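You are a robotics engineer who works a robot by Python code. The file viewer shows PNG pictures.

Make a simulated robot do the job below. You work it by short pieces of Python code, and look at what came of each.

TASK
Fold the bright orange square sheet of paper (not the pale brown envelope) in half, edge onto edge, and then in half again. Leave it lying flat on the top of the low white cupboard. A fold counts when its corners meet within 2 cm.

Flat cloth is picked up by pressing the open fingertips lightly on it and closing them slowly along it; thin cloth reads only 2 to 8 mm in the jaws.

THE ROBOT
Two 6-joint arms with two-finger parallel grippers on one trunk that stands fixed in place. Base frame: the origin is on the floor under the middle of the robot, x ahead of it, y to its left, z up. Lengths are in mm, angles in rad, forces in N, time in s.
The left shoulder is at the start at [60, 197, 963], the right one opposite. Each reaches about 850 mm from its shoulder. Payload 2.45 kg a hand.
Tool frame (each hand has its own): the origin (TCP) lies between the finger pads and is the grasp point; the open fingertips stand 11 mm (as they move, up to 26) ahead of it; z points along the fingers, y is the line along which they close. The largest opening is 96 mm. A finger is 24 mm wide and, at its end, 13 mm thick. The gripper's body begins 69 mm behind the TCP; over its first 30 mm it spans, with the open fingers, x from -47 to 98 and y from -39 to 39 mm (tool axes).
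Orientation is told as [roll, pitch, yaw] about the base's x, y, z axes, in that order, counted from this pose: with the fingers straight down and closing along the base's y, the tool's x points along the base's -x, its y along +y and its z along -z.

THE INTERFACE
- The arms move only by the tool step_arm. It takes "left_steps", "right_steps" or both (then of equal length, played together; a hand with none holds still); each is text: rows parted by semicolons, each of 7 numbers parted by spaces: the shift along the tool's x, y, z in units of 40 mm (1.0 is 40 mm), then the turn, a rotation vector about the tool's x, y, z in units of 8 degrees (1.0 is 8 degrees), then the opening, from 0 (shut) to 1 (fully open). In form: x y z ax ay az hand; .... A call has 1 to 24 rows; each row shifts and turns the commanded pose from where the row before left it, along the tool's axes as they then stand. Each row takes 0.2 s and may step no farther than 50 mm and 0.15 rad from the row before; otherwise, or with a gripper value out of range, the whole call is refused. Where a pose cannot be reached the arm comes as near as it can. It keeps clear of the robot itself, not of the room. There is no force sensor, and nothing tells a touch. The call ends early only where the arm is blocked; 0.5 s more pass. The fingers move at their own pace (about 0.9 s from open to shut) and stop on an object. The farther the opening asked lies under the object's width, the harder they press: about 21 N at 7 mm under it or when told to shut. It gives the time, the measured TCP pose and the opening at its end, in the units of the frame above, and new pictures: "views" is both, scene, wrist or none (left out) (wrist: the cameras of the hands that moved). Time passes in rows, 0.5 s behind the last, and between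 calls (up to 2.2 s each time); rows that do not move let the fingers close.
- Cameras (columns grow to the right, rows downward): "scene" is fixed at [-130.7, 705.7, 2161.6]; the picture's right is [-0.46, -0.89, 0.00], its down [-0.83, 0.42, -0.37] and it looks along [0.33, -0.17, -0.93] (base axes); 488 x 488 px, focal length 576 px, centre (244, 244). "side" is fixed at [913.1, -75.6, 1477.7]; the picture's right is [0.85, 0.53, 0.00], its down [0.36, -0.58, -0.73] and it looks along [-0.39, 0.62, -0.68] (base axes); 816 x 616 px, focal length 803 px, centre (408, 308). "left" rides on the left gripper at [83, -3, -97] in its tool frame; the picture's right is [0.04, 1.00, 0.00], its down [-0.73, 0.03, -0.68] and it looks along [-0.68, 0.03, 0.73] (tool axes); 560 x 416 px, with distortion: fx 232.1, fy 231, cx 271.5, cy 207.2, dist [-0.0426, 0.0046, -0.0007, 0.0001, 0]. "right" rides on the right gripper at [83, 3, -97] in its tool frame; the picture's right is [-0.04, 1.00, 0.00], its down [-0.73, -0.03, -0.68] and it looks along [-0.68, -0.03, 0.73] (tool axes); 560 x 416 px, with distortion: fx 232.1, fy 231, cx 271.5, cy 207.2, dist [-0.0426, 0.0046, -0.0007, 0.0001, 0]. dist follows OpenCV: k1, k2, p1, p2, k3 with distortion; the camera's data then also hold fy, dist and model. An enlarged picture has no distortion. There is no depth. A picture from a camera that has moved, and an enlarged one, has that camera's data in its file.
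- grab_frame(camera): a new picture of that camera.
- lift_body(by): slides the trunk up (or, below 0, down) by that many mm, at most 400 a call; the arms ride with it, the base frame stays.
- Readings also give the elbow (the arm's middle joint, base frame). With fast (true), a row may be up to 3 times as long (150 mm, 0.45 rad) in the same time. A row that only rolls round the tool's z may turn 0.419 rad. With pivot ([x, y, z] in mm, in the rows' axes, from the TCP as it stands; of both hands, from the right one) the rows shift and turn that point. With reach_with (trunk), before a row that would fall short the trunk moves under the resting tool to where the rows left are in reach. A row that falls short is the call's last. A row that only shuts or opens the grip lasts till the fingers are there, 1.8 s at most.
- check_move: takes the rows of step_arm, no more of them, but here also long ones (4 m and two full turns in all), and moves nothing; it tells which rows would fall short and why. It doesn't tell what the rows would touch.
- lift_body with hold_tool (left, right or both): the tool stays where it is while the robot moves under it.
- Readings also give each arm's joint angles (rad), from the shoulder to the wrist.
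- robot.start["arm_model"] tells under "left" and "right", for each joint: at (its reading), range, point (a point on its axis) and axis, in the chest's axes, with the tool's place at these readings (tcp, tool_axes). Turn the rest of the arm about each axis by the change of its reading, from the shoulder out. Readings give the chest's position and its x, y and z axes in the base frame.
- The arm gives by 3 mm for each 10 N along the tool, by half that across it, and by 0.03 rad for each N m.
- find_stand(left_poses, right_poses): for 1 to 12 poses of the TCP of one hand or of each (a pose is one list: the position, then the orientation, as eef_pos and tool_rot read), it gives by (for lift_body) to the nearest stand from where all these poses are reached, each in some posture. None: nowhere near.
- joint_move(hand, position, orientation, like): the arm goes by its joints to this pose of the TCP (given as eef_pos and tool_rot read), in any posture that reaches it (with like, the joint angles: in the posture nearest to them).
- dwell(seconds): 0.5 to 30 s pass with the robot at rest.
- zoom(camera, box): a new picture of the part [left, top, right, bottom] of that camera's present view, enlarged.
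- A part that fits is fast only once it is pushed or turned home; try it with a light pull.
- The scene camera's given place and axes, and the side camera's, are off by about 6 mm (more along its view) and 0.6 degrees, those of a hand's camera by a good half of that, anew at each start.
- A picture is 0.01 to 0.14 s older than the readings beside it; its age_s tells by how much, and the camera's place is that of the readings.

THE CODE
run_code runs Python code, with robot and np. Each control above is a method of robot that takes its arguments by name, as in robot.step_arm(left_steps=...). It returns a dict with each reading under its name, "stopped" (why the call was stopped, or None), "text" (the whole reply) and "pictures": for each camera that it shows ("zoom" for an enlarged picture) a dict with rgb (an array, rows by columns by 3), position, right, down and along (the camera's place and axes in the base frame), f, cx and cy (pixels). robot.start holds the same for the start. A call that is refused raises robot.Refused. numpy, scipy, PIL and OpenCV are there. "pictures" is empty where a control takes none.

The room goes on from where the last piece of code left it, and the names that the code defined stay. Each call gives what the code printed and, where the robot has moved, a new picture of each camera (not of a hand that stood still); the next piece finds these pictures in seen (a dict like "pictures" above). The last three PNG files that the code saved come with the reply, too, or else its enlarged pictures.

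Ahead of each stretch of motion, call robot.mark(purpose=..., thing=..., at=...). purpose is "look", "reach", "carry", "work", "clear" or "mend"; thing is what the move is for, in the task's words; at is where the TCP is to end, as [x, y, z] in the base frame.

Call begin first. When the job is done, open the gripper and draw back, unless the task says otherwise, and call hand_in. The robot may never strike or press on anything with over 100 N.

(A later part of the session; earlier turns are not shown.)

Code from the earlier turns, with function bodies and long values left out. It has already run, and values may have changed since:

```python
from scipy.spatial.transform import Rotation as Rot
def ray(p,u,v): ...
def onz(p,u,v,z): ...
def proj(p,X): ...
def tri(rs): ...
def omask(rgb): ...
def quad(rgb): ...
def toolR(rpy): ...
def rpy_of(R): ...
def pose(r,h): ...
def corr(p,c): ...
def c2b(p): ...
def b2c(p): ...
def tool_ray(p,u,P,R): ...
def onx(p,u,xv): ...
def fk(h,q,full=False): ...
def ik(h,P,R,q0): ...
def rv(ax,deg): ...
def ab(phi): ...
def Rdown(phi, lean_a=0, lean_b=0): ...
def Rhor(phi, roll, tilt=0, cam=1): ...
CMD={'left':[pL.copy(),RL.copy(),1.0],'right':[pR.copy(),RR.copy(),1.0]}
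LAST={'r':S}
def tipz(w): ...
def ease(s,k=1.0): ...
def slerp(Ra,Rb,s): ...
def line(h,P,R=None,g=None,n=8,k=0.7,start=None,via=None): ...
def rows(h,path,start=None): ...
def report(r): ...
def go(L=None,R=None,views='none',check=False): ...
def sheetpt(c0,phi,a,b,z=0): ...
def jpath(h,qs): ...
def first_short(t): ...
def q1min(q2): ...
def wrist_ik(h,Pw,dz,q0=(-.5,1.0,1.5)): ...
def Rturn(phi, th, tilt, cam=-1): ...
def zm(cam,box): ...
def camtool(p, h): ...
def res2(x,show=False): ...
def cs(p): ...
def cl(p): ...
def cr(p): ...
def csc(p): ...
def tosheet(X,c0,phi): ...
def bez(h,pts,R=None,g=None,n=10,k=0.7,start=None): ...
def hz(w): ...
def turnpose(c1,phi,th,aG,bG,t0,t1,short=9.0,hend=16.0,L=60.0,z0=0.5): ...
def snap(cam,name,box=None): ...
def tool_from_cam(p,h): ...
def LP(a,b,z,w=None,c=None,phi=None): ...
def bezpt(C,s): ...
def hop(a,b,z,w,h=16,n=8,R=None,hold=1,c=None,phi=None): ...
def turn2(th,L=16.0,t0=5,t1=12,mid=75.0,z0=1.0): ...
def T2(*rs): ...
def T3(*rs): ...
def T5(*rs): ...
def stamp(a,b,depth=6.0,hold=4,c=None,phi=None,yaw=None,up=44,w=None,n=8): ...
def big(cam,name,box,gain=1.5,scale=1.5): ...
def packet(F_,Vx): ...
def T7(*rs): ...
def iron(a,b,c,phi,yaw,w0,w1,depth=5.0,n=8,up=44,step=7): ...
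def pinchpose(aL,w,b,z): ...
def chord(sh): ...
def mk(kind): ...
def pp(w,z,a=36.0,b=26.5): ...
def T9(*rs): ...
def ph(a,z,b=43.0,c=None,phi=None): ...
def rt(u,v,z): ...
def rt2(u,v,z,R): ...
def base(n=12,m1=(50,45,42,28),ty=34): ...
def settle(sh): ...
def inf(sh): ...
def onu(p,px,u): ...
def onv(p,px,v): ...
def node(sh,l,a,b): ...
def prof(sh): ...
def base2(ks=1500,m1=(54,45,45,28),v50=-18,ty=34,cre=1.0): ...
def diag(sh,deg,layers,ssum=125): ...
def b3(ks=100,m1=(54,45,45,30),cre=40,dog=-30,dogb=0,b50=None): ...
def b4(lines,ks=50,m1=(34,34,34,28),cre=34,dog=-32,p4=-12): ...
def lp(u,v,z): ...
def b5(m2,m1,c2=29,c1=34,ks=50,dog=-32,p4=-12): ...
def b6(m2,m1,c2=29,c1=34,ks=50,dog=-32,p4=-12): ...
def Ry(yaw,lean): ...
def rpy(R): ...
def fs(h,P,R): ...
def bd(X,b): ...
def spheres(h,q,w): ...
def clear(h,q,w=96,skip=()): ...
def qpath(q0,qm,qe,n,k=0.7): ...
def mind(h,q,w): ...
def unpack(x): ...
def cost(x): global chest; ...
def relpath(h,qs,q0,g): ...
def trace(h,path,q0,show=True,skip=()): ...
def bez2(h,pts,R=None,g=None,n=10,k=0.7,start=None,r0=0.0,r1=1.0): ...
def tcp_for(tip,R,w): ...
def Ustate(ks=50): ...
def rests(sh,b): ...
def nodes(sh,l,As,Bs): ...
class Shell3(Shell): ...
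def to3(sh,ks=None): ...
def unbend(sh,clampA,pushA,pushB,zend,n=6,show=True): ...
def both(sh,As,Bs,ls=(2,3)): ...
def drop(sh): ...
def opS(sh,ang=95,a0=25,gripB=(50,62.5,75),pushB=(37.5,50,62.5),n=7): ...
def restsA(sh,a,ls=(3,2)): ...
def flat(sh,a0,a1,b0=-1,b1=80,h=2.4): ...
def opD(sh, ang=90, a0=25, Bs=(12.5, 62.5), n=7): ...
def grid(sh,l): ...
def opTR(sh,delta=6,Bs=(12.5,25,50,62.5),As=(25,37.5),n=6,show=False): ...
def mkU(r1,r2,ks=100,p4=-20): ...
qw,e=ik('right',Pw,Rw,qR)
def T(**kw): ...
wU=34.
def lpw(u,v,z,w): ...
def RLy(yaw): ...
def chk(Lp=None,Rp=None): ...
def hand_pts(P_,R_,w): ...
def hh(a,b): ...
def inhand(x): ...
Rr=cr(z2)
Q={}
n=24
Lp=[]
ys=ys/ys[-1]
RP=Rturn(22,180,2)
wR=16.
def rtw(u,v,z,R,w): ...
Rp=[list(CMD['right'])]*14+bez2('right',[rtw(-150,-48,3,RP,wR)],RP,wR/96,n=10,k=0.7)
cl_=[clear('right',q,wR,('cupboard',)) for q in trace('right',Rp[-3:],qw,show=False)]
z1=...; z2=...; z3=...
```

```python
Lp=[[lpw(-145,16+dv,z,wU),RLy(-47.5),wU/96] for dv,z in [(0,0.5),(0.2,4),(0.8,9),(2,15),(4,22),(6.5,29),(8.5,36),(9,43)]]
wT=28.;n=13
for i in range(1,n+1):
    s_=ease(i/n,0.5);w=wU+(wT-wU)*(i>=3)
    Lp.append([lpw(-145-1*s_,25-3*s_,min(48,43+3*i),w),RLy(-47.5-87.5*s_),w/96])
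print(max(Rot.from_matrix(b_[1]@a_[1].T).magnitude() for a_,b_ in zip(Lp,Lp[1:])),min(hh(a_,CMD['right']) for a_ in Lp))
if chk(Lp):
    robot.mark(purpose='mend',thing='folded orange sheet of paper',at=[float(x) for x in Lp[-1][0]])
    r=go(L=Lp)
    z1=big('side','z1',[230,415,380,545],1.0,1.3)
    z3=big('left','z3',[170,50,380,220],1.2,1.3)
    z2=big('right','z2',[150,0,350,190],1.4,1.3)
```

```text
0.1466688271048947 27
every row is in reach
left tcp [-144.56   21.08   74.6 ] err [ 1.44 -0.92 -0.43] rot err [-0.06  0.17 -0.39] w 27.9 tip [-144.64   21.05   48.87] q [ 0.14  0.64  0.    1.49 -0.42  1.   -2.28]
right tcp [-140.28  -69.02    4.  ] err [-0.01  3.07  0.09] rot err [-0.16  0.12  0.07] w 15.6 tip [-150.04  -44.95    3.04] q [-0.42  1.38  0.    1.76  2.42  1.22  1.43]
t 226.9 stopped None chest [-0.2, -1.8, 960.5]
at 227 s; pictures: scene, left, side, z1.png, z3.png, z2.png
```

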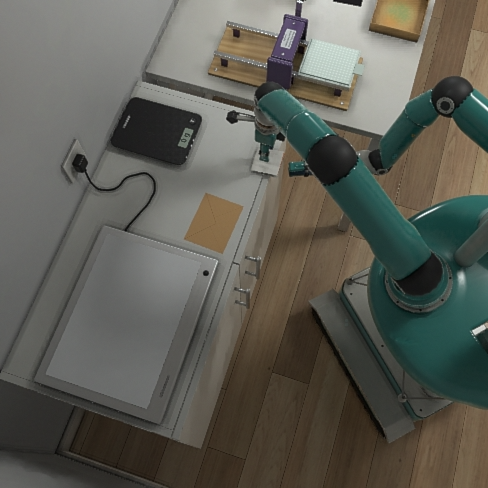

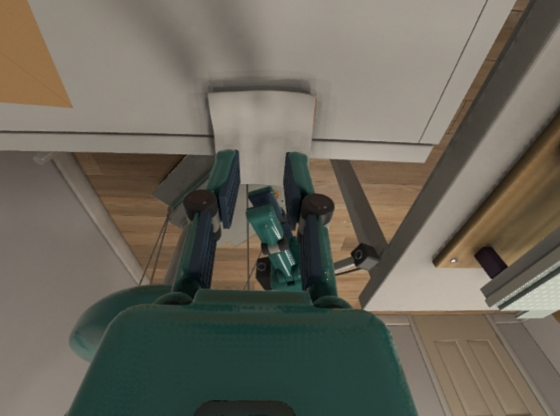

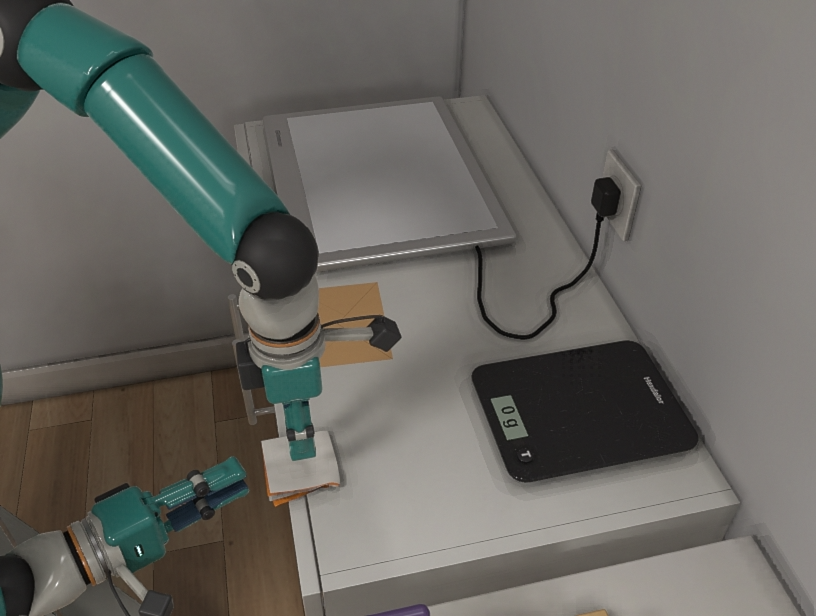

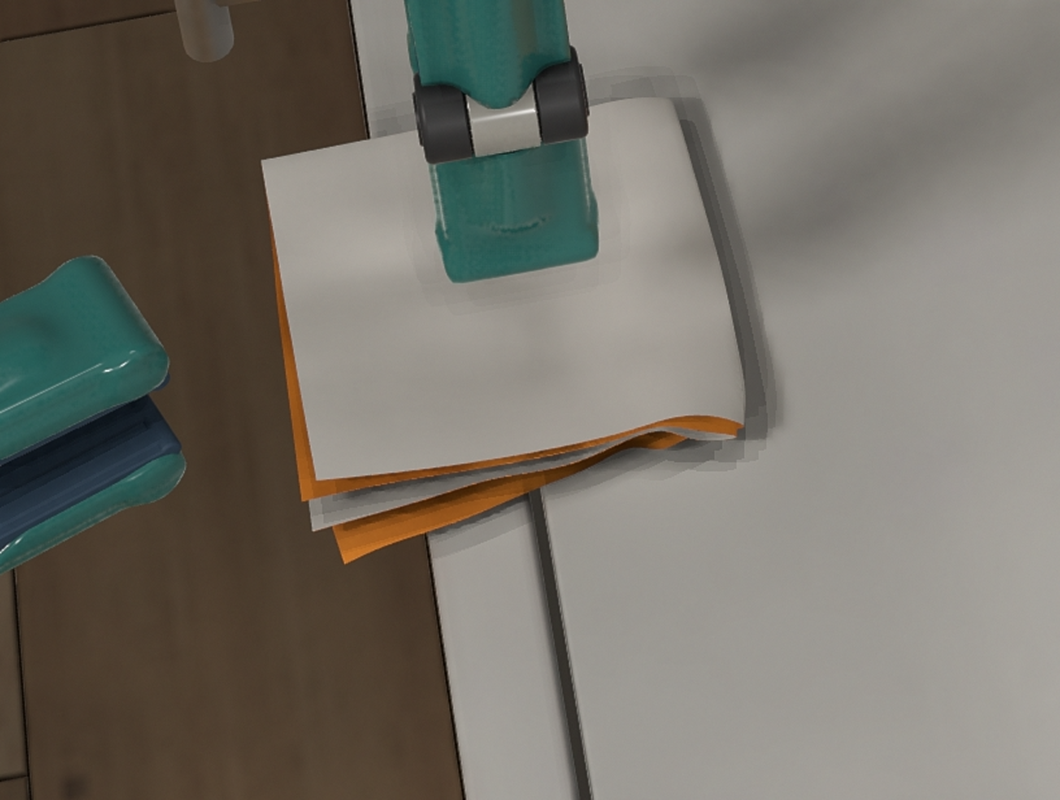

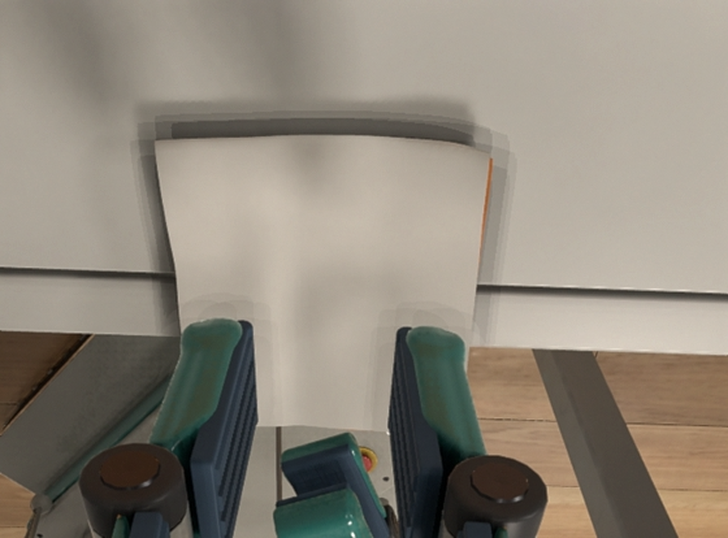

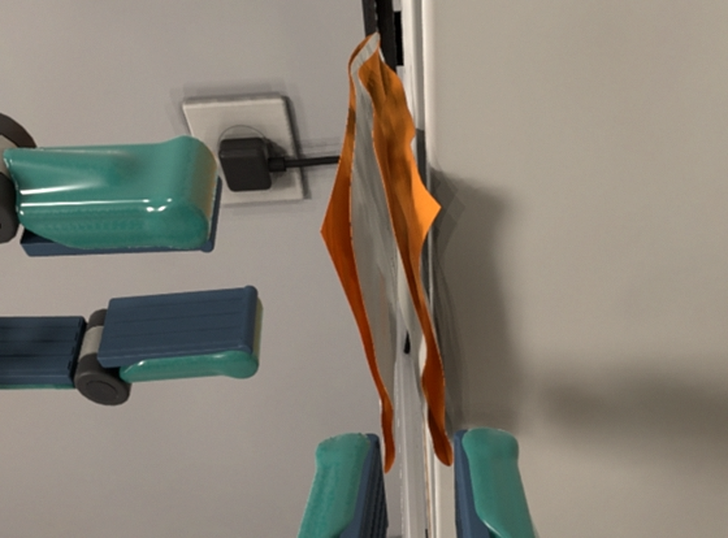

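```python
S=cs(z1);Rr=cr(z2);Lc=cl(z3);Q={}
for k,kw in {'P1':dict(S=(316,479),R=(321,232)),'P2':dict(S=(302,501),R=(352,240)),'P3':dict(S=(312,531),R=(397,237)),'P4':dict(S=(345,564),R=(441,207)),'crease':dict(S=(743,428),R=(378,33),L=(493,159)),'vertex':dict(S=(672,98),L=(155,141)),'rear up':dict(S=(262,161),R=(388,473)),'apex':dict(S=(690,416),R=(350,62))}.items():
    Q[k],e=T(**kw);print(k,np.round(Q[k],1),e)
Q['rear low']=onu(Rr,(449,465),Q['rear up'][0]);print(np.round(Q['rear low'],1))
print('gaps',np.linalg.norm(Q['P1']-Q['P4']),np.linalg.norm(Q['rear up']-Q['rear low']))
```

```text
P1 [-110.1  -16.9   19.2] [0. 0.]
P2 [-110.2  -19.8   13.5] [0.1 0.1]
P3 [-110.1  -19.3    5.1] [0.2 0.2]
P4 [-108.   -14.9   -3.2] [0.1 0.1]
crease [-111.1   53.7    8. ] [0.8 0.6 0.8]
vertex [-184.7   53.7    7.5] [0.3 0.3]
rear up [-183.1  -19.6   13. ] [0.1 0.1]
apex [-112.4   45.4   13.9] [0.4 0.4]
[-183.1  -18.1   -4.8]
gaps 22.570849399539213 17.782663472169922
at 227 s; pictures: none, as the robot has not moved
```

```python
for k,v,P_ in [('P1 free',-18,[(321,232),(340,283),(358,332),(372,378),(383,420),(388,473)]),('P2 free',-19.5,[(352,240),(360,290),(370,335),(381,385),(392,425)]),('P3 free',-19.3,[(397,237),(408,280),(420,325),(425,375),(428,415),(440,455)]),('P4 free',-17,[(441,207),(420,248),(426,290),(431,335),(440,380),(446,420),(452,460)])]:
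    print(k,[tuple(np.round(onv(Rr,p,v)[[0,2]],1).tolist()) for p in P_])
for k,u,P_ in [('P1 front',-110.5,[(321,232),(333,190),(343,150),(349,110),(349,70),(362,42),(378,33)]),('P2 front',-110.5,[(352,240),(350,190),(353,140),(356,100),(353,65)]),('P3 front',-110.5,[(397,237),(385,190),(374,140),(370,100),(359,72),(378,48)]),('P4 front',-109,[(441,207),(425,180),(414,150),(412,120),(404,90),(388,66),(380,45)])]:
    print(k,[tuple(np.round(onu(Rr,p,u)[1:],1).tolist()) for p in P_])
q1=big('side','q1',[300,470,350,505],1.1,1.2)
q2=big('right','q2',[235,0,285,70],1.5,1.6)
q3=big('scene','q3',[240,135,295,190],1.5,1.6)
```

```text
P1 free [(-109.3, 19.0), (-120.3, 17.2), (-132.8, 15.2), (-146.8, 13.7), (-162.0, 12.5), (-185.4, 13.1)]
P2 free [(-110.2, 13.5), (-121.0, 13.3), (-132.5, 12.6), (-147.7, 11.7), (-162.3, 10.2)]
P3 free [(-110.3, 5.2), (-119.6, 3.7), (-130.8, 1.7), (-145.5, 1.1), (-159.6, 0.8), (-176.6, -2.1)]
P4 free [(-106.7, -3.1), (-114.5, 1.0), (-124.0, 0.1), (-135.9, -0.6), (-149.9, -2.5), (-164.7, -4.0), (-182.4, -5.7)]
P1 front [(-16.4, 19.3), (-4.3, 17.2), (8.2, 15.3), (22.0, 14.0), (37.3, 14.0), (48.5, 11.1), (52.0, 7.3)]
P2 front [(-19.1, 13.5), (-4.6, 13.9), (11.4, 13.2), (25.5, 12.5), (39.2, 13.2)]
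P3 front [(-19.1, 5.2), (-5.3, 7.1), (10.9, 8.9), (25.2, 9.5), (36.2, 11.8), (45.5, 7.4)]
P4 front [(-13.6, -3.2), (-5.4, -0.7), (4.2, 1.0), (14.2, 0.9), (25.1, 2.2), (34.7, 5.3), (43.4, 6.9)]
at 227 s; pictures: q1.png, q2.png, q3.png
```

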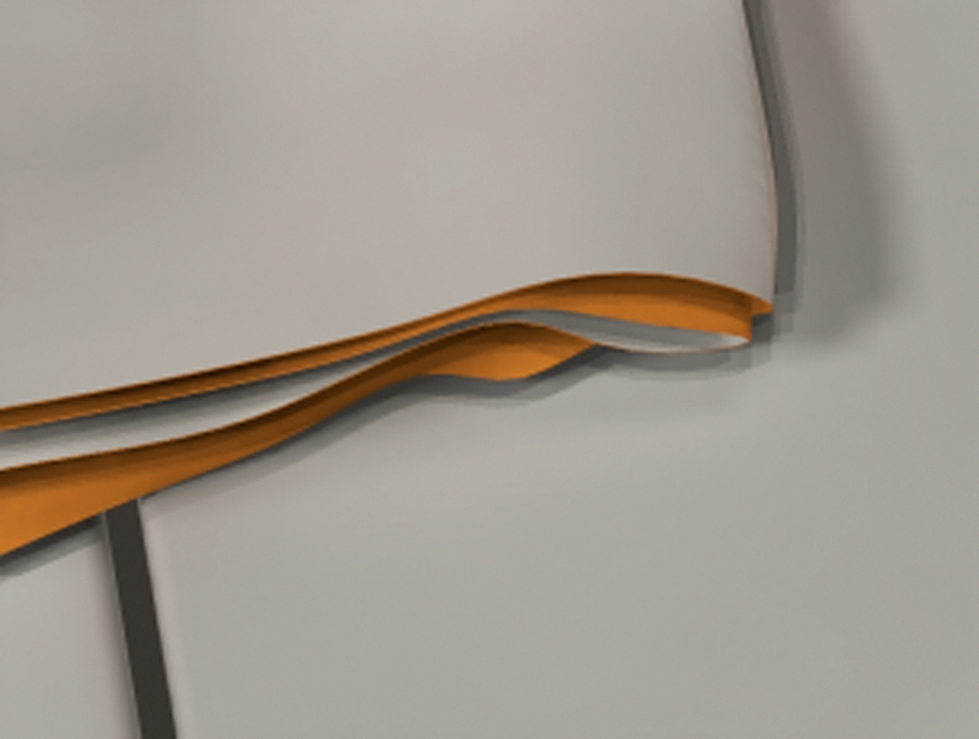

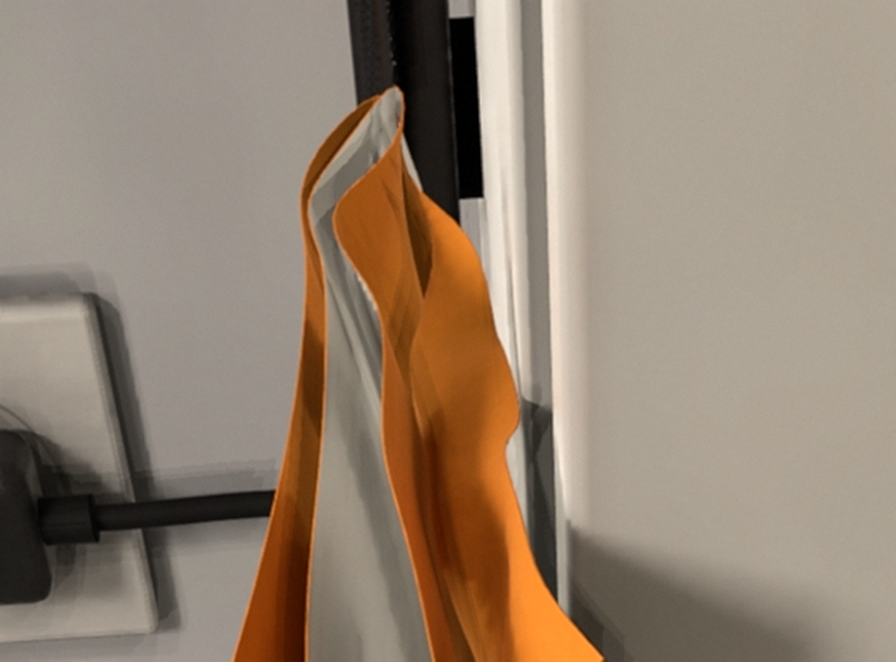

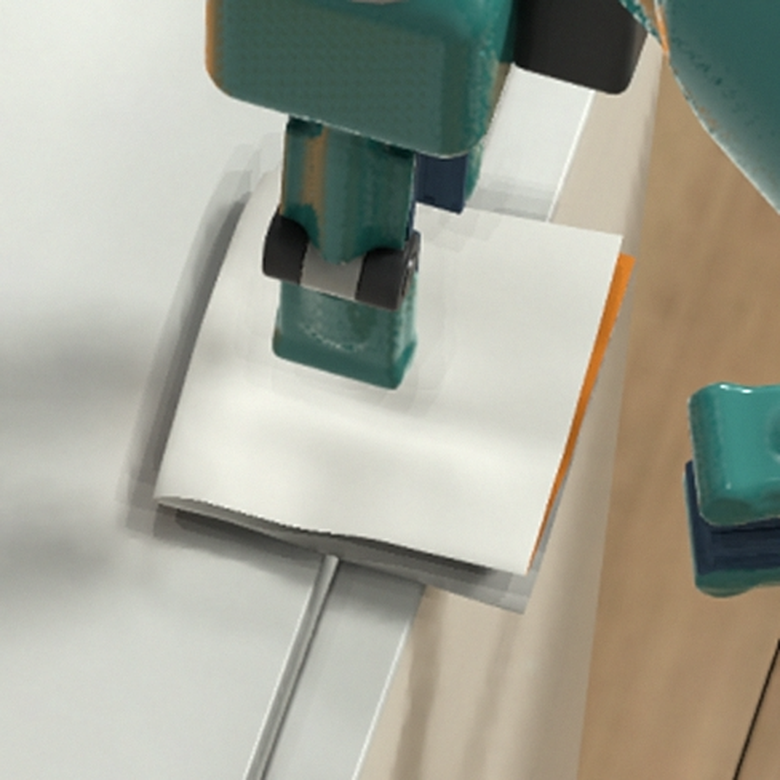

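```python
qRn=np.array(LAST['r']['right_joint angles'])
for tl in (0,8,14,20,26):
    out=[]
    for yw in (0,4,8,12,16,20):
        R_=Rturn(yw,180,tl);m_=[]
        for v in (-24,18):
            q,e=ik('right',rtw(-147,v,16,R_,12),R_,qRn);m_.append(round(float(q[0]-q1min(q[1])),2))
        out.append((yw,m_,round(float(q[4]),2)))
    print(tl,out)
for yw,tl in [(2,20),(6,20),(6,14),(10,14),(10,10),(14,8)]:
    R_=Rturn(yw,180,tl);print(yw,tl,end=' ');chk(None,[[rtw(-147,-45,16,R_,12),R_,0.125],[rtw(-147,-24,16,R_,12),R_,0.125],[rtw(-147,0,18,R_,12),R_,0.125]])
```

```text
0 [(0, [-0.1, -0.13], 2.86), (4, [-0.1, -0.13], 2.86), (8, [-0.08, -0.11], 2.82), (12, [-0.04, -0.07], 2.7), (16, [0.0, -0.04], 2.58), (20, [0.04, -0.01], 2.46)]
8 [(0, [-0.07, -0.11], 2.86), (4, [-0.07, -0.11], 2.86), (8, [-0.07, -0.11], 2.86), (12, [-0.04, -0.07], 2.75), (16, [0.01, -0.04], 2.62), (20, [0.04, -0.01], 2.48)]
14 [(0, [-0.06, -0.09], 2.86), (4, [-0.06, -0.1], 2.86), (8, [-0.06, -0.1], 2.86), (12, [-0.04, -0.08], 2.78), (16, [0.0, -0.04], 2.64), (20, [0.04, -0.01], 2.49)]
20 [(0, [-0.05, -0.09], 2.86), (4, [-0.05, -0.09], 2.86), (8, [-0.05, -0.09], 2.86), (12, [-0.04, -0.08], 2.8), (16, [-0.01, -0.05], 2.65), (20, [0.03, -0.02], 2.48)]
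26 [(0, [-0.04, -0.09], 2.86), (4, [-0.05, -0.09], 2.86), (8, [-0.05, -0.1], 2.86), (12, [-0.05, -0.09], 2.83), (16, [-0.02, -0.06], 2.64), (20, [0.01, -0.03], 2.44)]
2 20 right hand would fall short: row 1, 2, 3 (row 1: the arm would meet the robot's body; short by 14.0 mm and 0.297 rad; no clear posture reaches the last pose from here; it does with the tool turned by [0.122, 0.122, 0.489] rad about the base axes; with reach_with the robot looks for a place from which the rows are in reach)
6 20 right hand would fall short: row 1, 2, 3 (row 1: the arm would meet the robot's body; short by 12.0 mm and 0.244 rad; no clear posture reaches the last pose from here; it does with the tool turned by [0.105, 0.14, 0.489] rad about the base axes; with reach_with the robot looks for a place from which the rows are in reach)
6 14 right hand would fall short: row 1, 2, 3 (row 1: the arm would meet the robot's body; short by 10.0 mm and 0.192 rad; no clear posture reaches the last pose from here; it does with the tool turned by [0.035, 0.052, 0.262] rad about the base axes; with reach_with the robot looks for a place from which the rows are in reach)
10 14 right hand would fall short: row 1, 2, 3 (row 1: the arm would meet the robot's body; short by 7.0 mm and 0.122 rad; no clear posture reaches the last pose from here; it does with the tool turned by [0.035, 0.052, 0.262] rad about the base axes; with reach_with the robot looks for a place from which the rows are in reach)
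10 10 right hand would fall short: row 1, 2, 3 (row 1: the arm would meet the robot's body; short by 6.0 mm and 0.087 rad; the last pose is in reach with the trunk moved by -400.0 mm; with reach_with the robot looks for a place from which the rows are in reach)
14 8 right hand would fall short: row 2, 3 (row 2: the arm would meet the robot's body; short by 22.0 mm and 0.0 rad; the last pose is in reach with the trunk moved by -400.0 mm; with reach_with the robot looks for a place from which the rows are in reach)
at 227 s; pictures: scene, side
```

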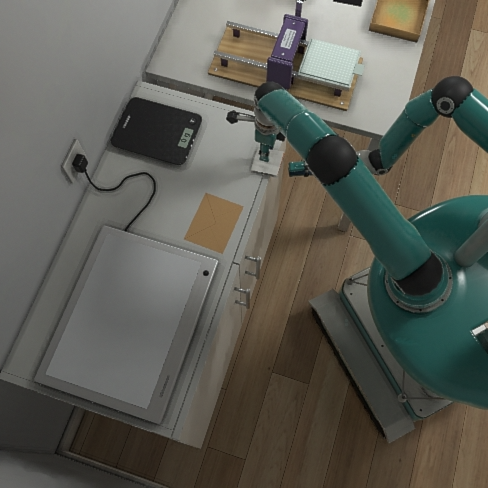

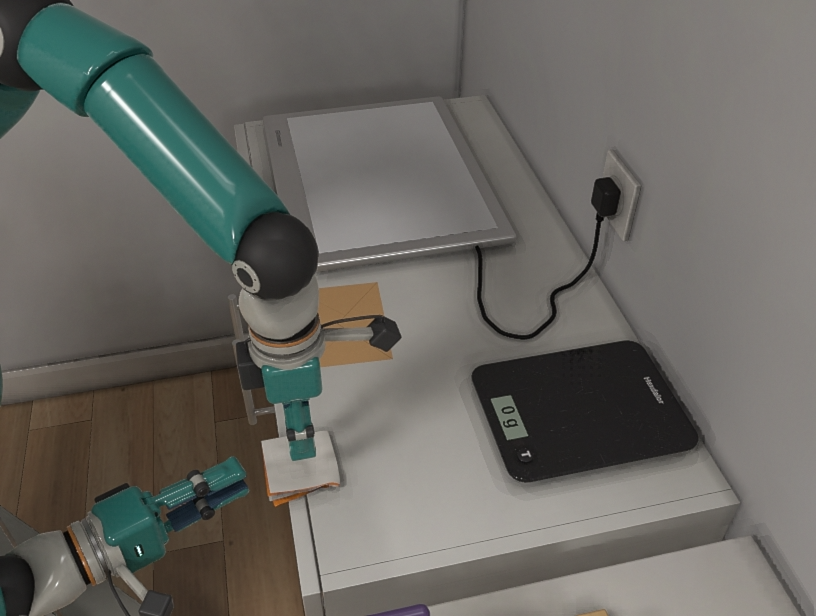

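```python
import inspect
print(CMD if 'CMD' in globals() else None)
s=1.3
z1=big('side','s1.png',[230,415,380,545],1.0,1.3)
z3=big('left','l1.png',[170,50,380,220],1.0,1.3)
z2=big('right','r1.png',[150,0,350,190],1.0,1.3)
```

```text
{'left': [array([544.13, 306.17, 835.03]), array([[ 0.71,  0.71,  0.  ],
       [ 0.71, -0.71,  0.  ],
       [ 0.  ,  0.  , -1.  ]]), 0.2916666666666667], 'right': [array([481.84, 235.42, 763.91]), array([[ 0.92, -0.01,  0.39],
       [-0.39, -0.03,  0.92],
       [ 0.  , -1.  , -0.03]]), np.float64(0.16666666666666666)]}
at 227 s; pictures: s1.png.png, l1.png.png, r1.png.png
```

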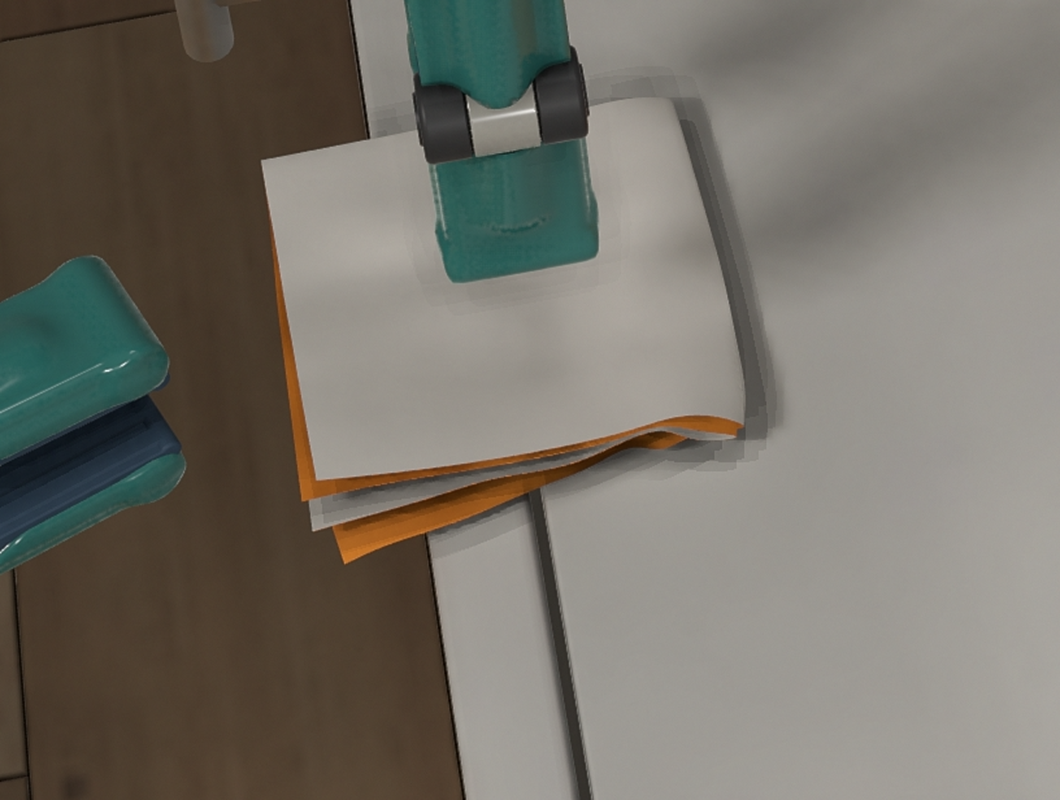

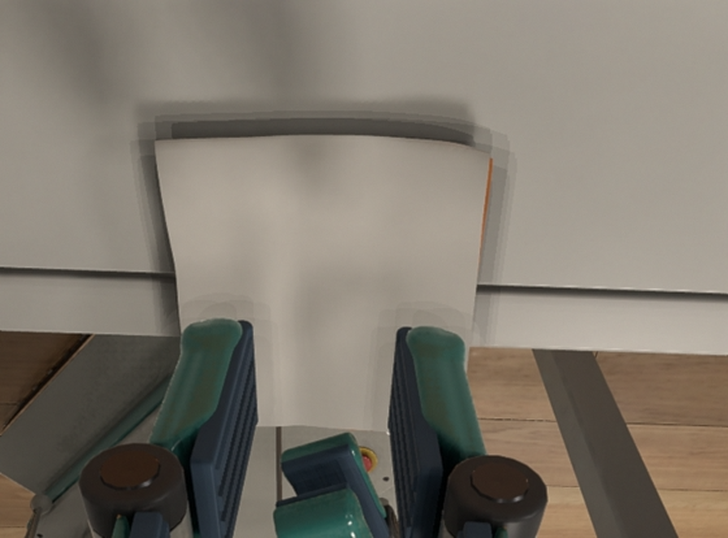

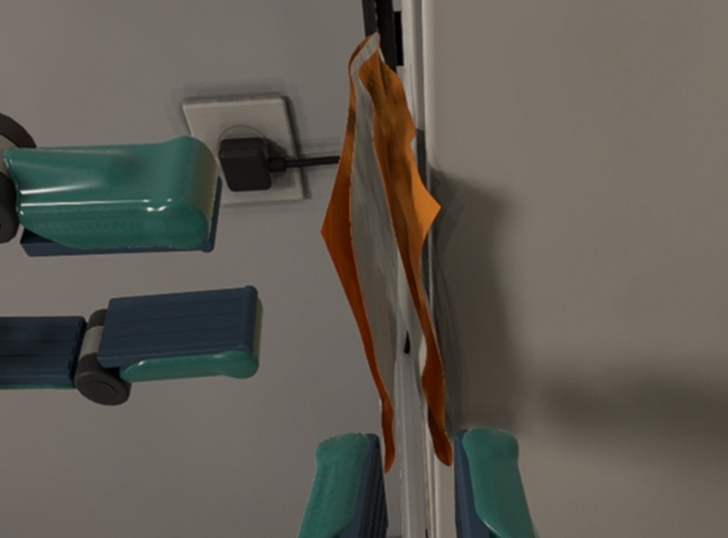

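```python
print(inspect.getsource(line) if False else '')
R0=RLy(-135); g=28/96
p1=line('left',lpw(-146,22,14,28),R0,g,n=3,k=0.7)
p2=line('left',lpw(-146,22,-1.7,28),R0,g,n=4,k=0.7,start=p1[-1])
p3=line('left',lpw(-146,94,-1.7,28),R0,g,n=8,k=0.7,start=p2[-1])
Lp=p1+p2+[p2[-1]]+p3
for p in Lp: print(np.round(b2c(p[0]),1),round(p[2]*96,1))
print(chk(Lp,None))
```

```text
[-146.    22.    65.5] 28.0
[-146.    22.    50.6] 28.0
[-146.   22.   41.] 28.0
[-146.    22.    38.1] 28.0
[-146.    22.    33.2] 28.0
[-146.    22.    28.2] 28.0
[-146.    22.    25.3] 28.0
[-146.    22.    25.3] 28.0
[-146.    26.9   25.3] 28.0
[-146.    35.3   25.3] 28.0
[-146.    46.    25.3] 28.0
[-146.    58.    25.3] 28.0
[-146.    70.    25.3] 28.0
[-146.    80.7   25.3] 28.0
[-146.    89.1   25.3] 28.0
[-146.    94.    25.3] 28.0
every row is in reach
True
at 227 s; pictures: scene, side
```

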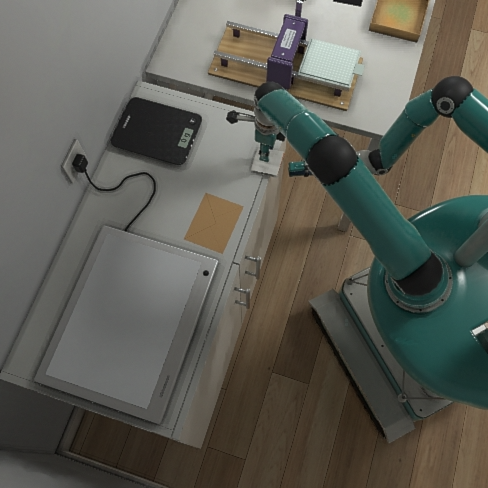

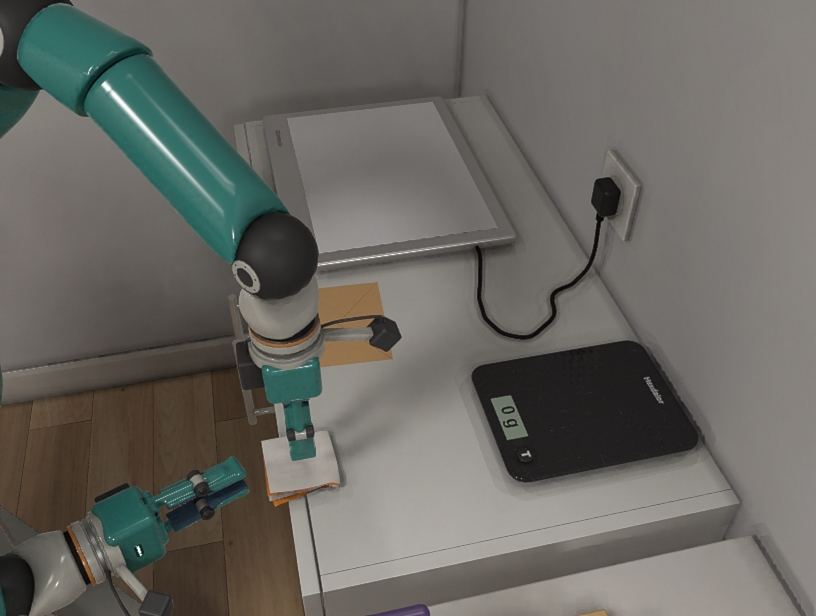

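```python
robot.mark(purpose="carry",thing="folded orange sheet of paper",at=[float(x) for x in Lp[-1][0]])
r=go(Lp,None)
z1=big('side','s1',[250,405,430,540],1.0,1.3)
z3=big('left','l1',[170,50,380,220],1.0,1.3)
z2=big('right','r1',[200,0,340,130],1.0,1.3)
```

```text
left tcp [-144.51   92.49   27.9 ] err [ 1.49 -1.51  2.57] rot err [  -0.1    -0.04 -135.28] w 28.7 tip [-144.54   92.47    2.21] q [ 0.24  0.87  0.    1.15 -0.39  1.07 -2.43]
right tcp [-140.42  -69.45    4.4 ] err [-0.15  2.65  0.49] rot err [-50.63 125.12  -4.67] w 15.6 tip [-150.18  -45.37    3.5 ] q [-0.42  1.38  0.    1.76  2.42  1.22  1.43]
t 230.5 stopped None chest [-0.8, -2.0, 960.5]
at 230 s; pictures: scene, left, side, s1.png, l1.png, r1.png
```

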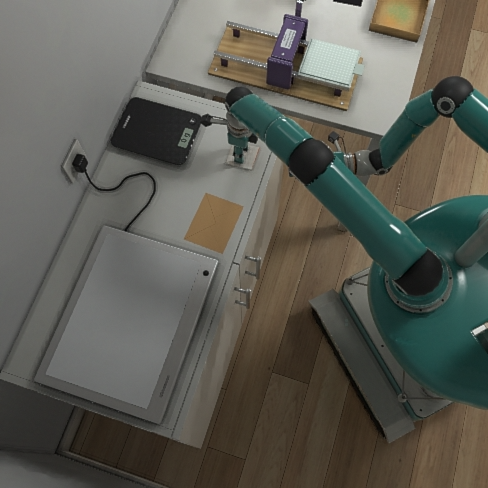

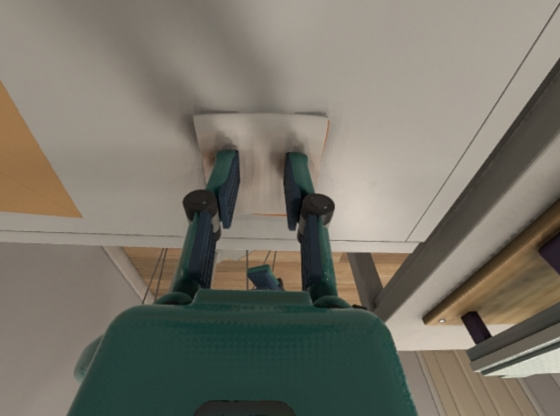

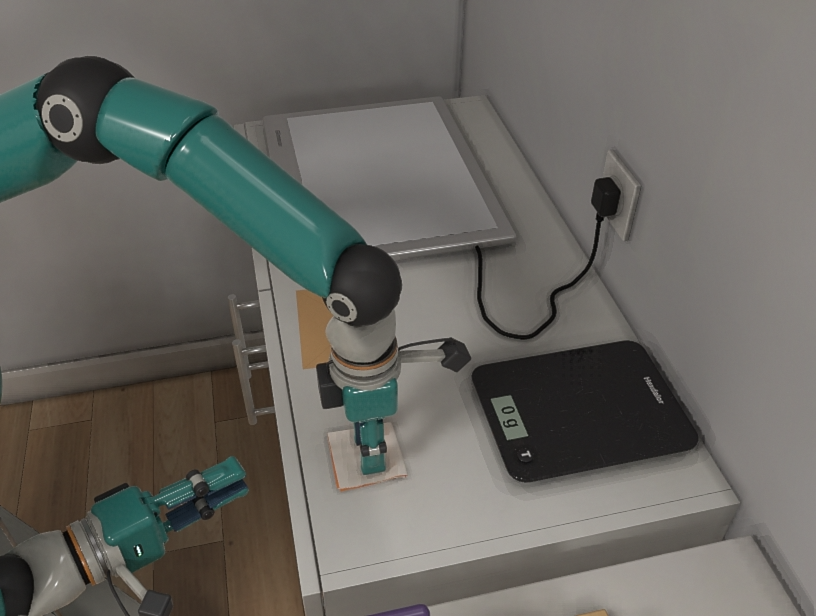

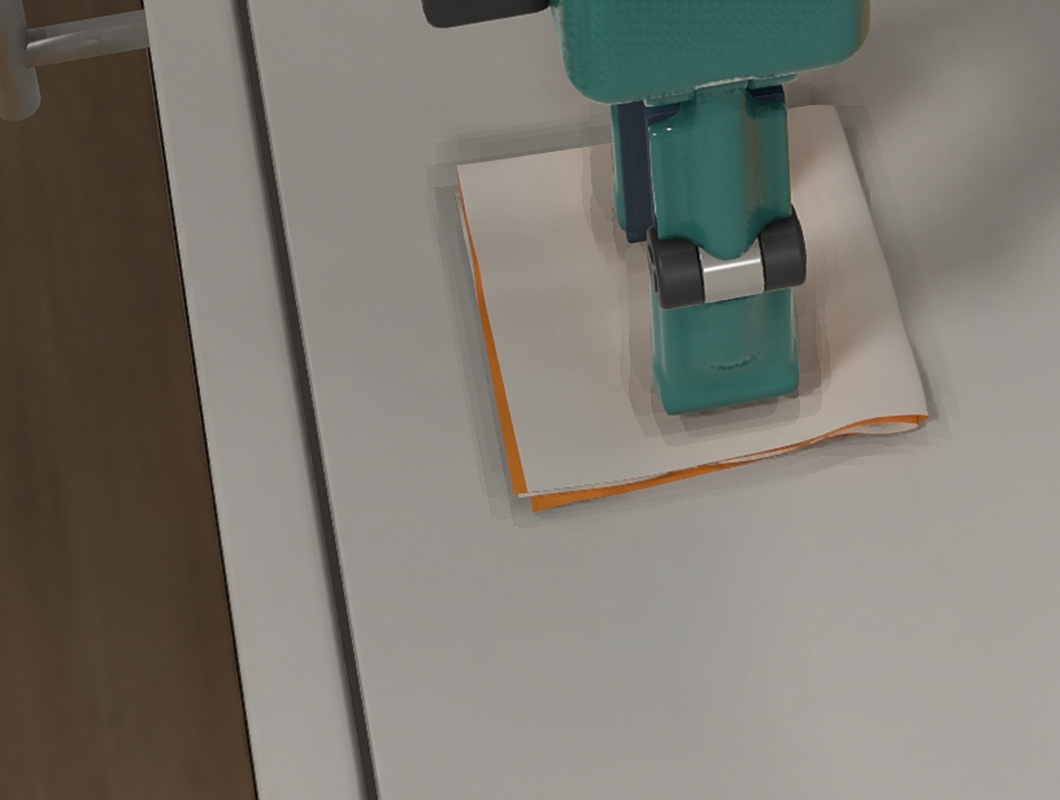

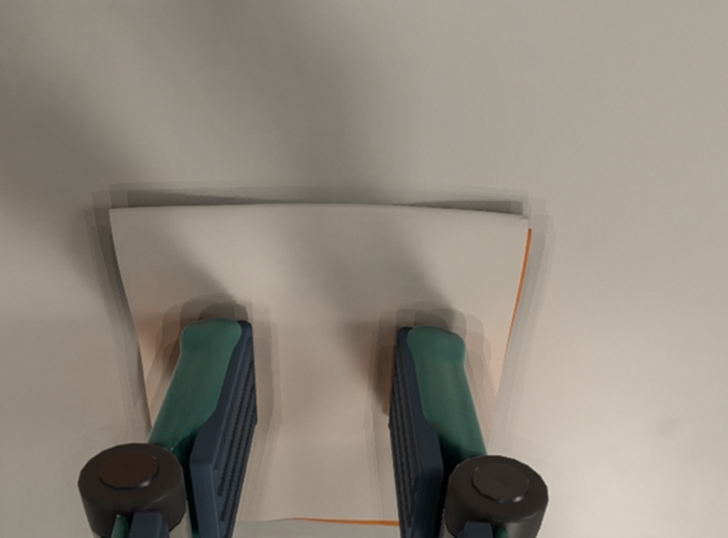

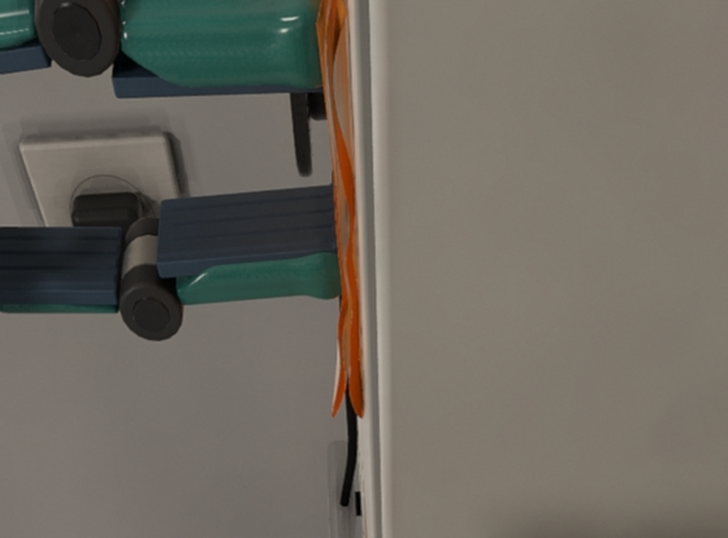

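```python
p1=line('left',lpw(-146,96,22,28),R0,g,n=7,k=0.7)
p2=line('left',lpw(-146,100,60,28),R0,g,n=4,k=0.7,start=p1[-1])
Lp=p1+p2
if chk(Lp,None):
    robot.mark(purpose="clear",thing="folded orange sheet of paper",at=[float(x) for x in Lp[-1][0]])
    r=go(Lp,None)
z1=big('side','s1',[300,405,440,510],1.0,1.3)
z3=big('left','l1',[170,70,380,240],1.0,1.3)
z2=big('right','r1',[210,0,320,110],1.0,1.3)
```

```text
every row is in reach
left tcp [-144.85   98.65   86.7 ] err [ 1.15 -1.35 -0.33] rot err [  -0.23    0.02 -135.28] w 28.0 tip [-144.93   98.62   60.97] q [ 0.21  0.81  0.    1.05 -0.37  1.22 -2.46]
right tcp [-140.28  -69.02    4.1 ] err [-0.01  3.07  0.19] rot err [-50.73 125.2   -4.81] w 15.6 tip [-150.04  -44.95    3.14] q [-0.42  1.38  0.    1.76  2.42  1.22  1.43]
t 233.1 stopped None chest [-0.2, -1.8, 960.5]
at 233 s; pictures: scene, left, side, s1.png, l1.png, r1.png
```

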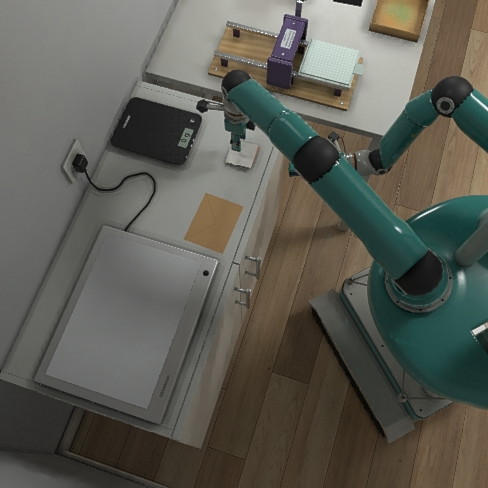

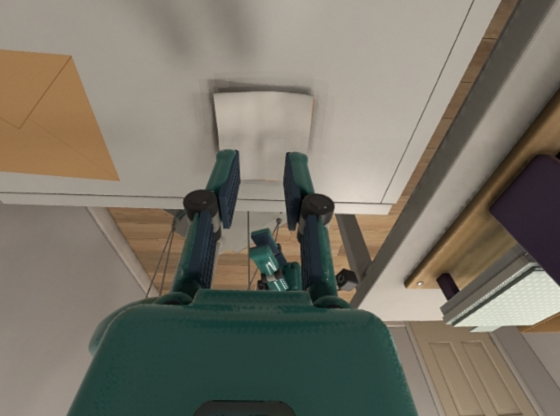

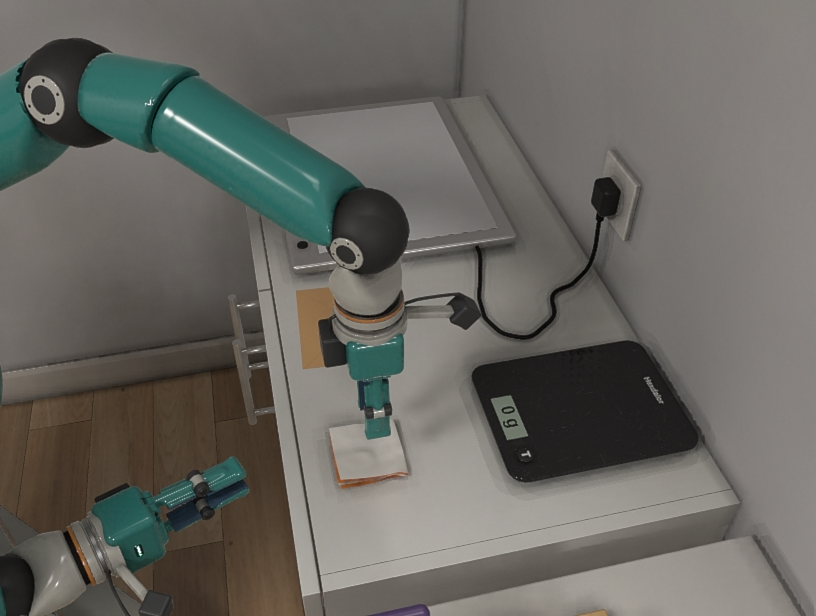

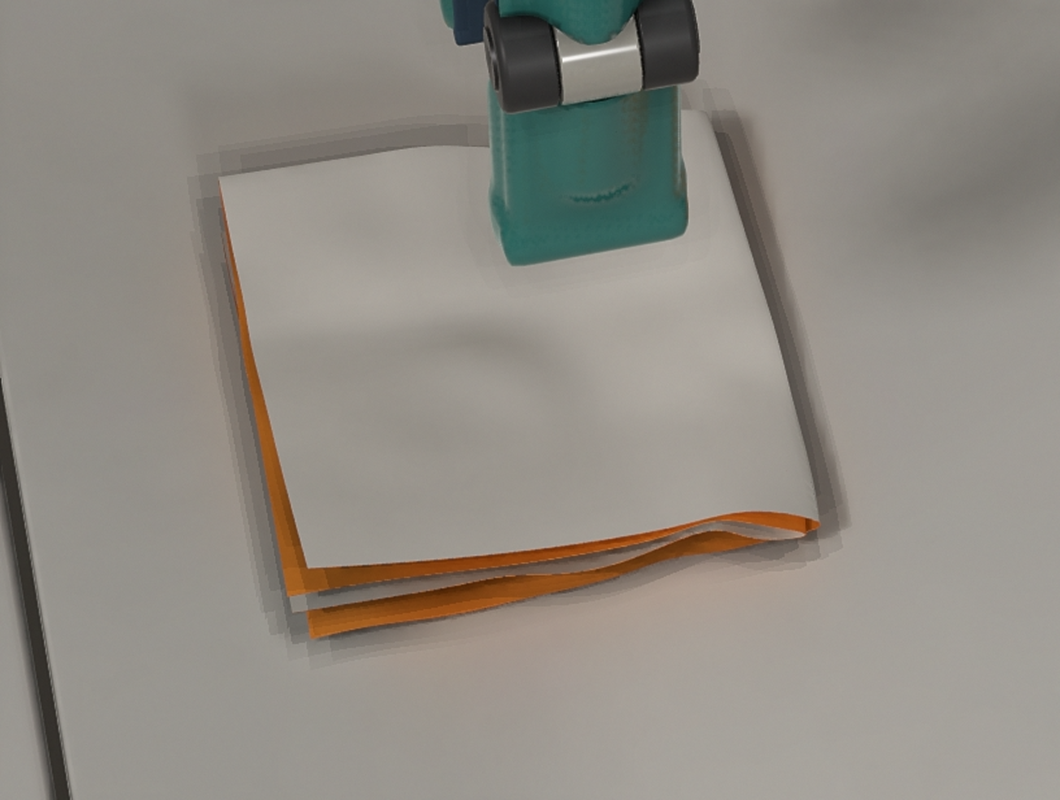

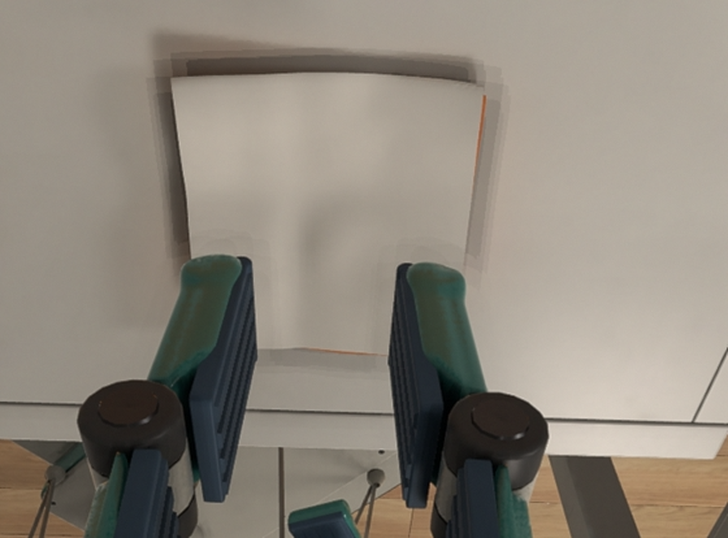

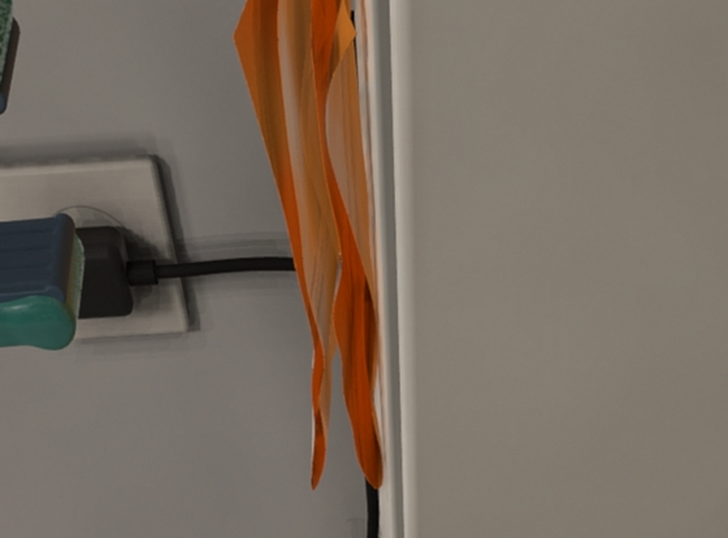

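```python
s=1.3
S=cs(z1);Rr=cr(z2);Lc=cl(z3)
P1=T(S=(309,568),R=(234,37)); print('P1',P1)
P4=T(S=(311,639),R=(354,35)); print('P4',P4)
P2=T(S=(288,596),R=(277,22)); print('P2',P2)
P3=T(S=(294,612),R=(312,25)); print('P3',P3)
Ru=T(S=(220,178),R=(315,489)); print('Ru',Ru)
z4=big('side','s2',[325,465,365,495],1.2,1.3)
z5=big('right','r2',[235,0,285,40],1.2,1.3)
```

```text
P1 (array([-110.28,   55.84,   18.27]), array([0.1, 0.1]))
P4 (array([-110.49,   55.15,    1.72]), array([0.2, 0.2]))
P2 (array([-108.91,   53.02,   12.71]), array([1.2, 1.2]))
P3 (array([-109.6 ,   53.61,    7.99]), array([1., 1.]))
Ru (array([-183.06,   54.84,   14.3 ]), array([0., 0.]))
at 233 s; pictures: s2.png, r2.png
```

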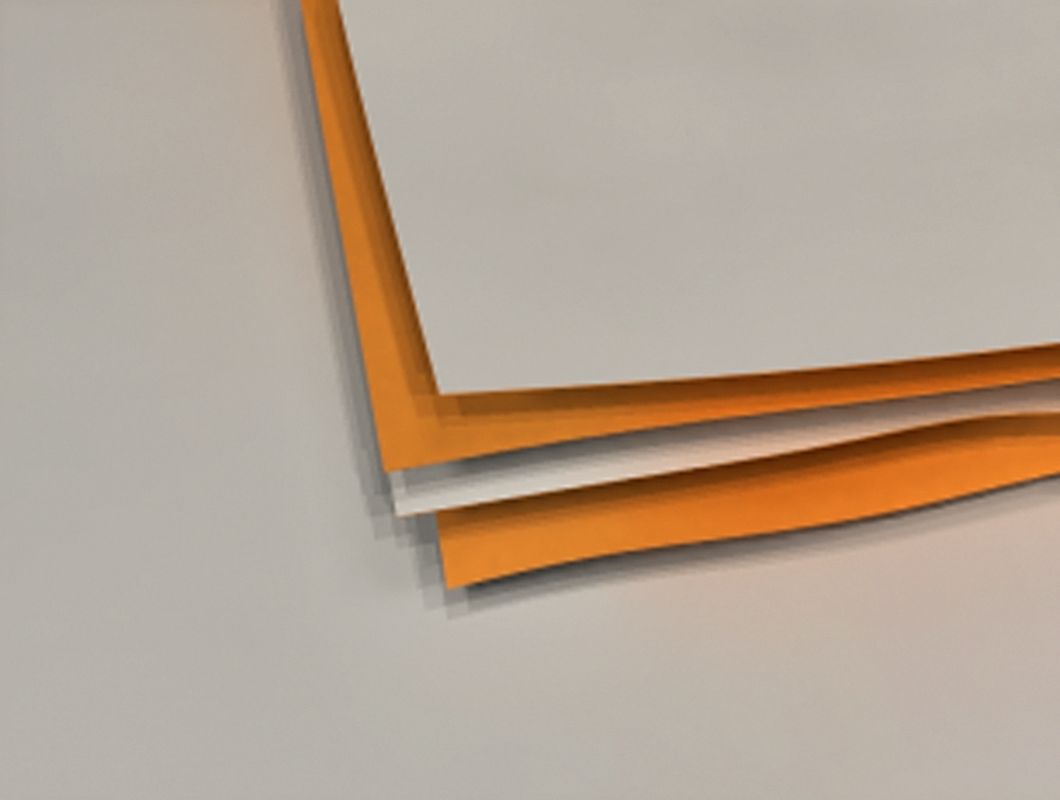

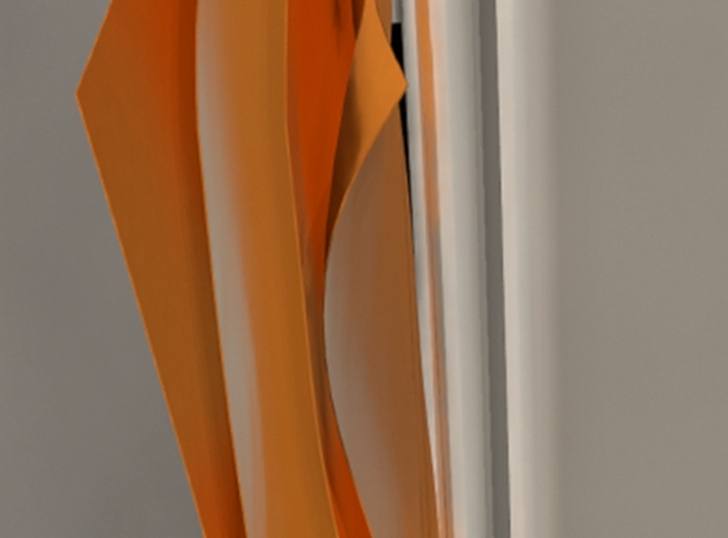

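```python
r=robot.dwell(seconds=6)
z1=big('side','s1',[300,405,440,510],1.0,1.3)
z2=big('right','r1',[210,0,320,110],1.0,1.3)
z6=big('scene','c1',[205,120,285,200],1.0,1.3)
```

```text
at 239 s; pictures: scene, side, s1.png, r1.png, c1.png
```

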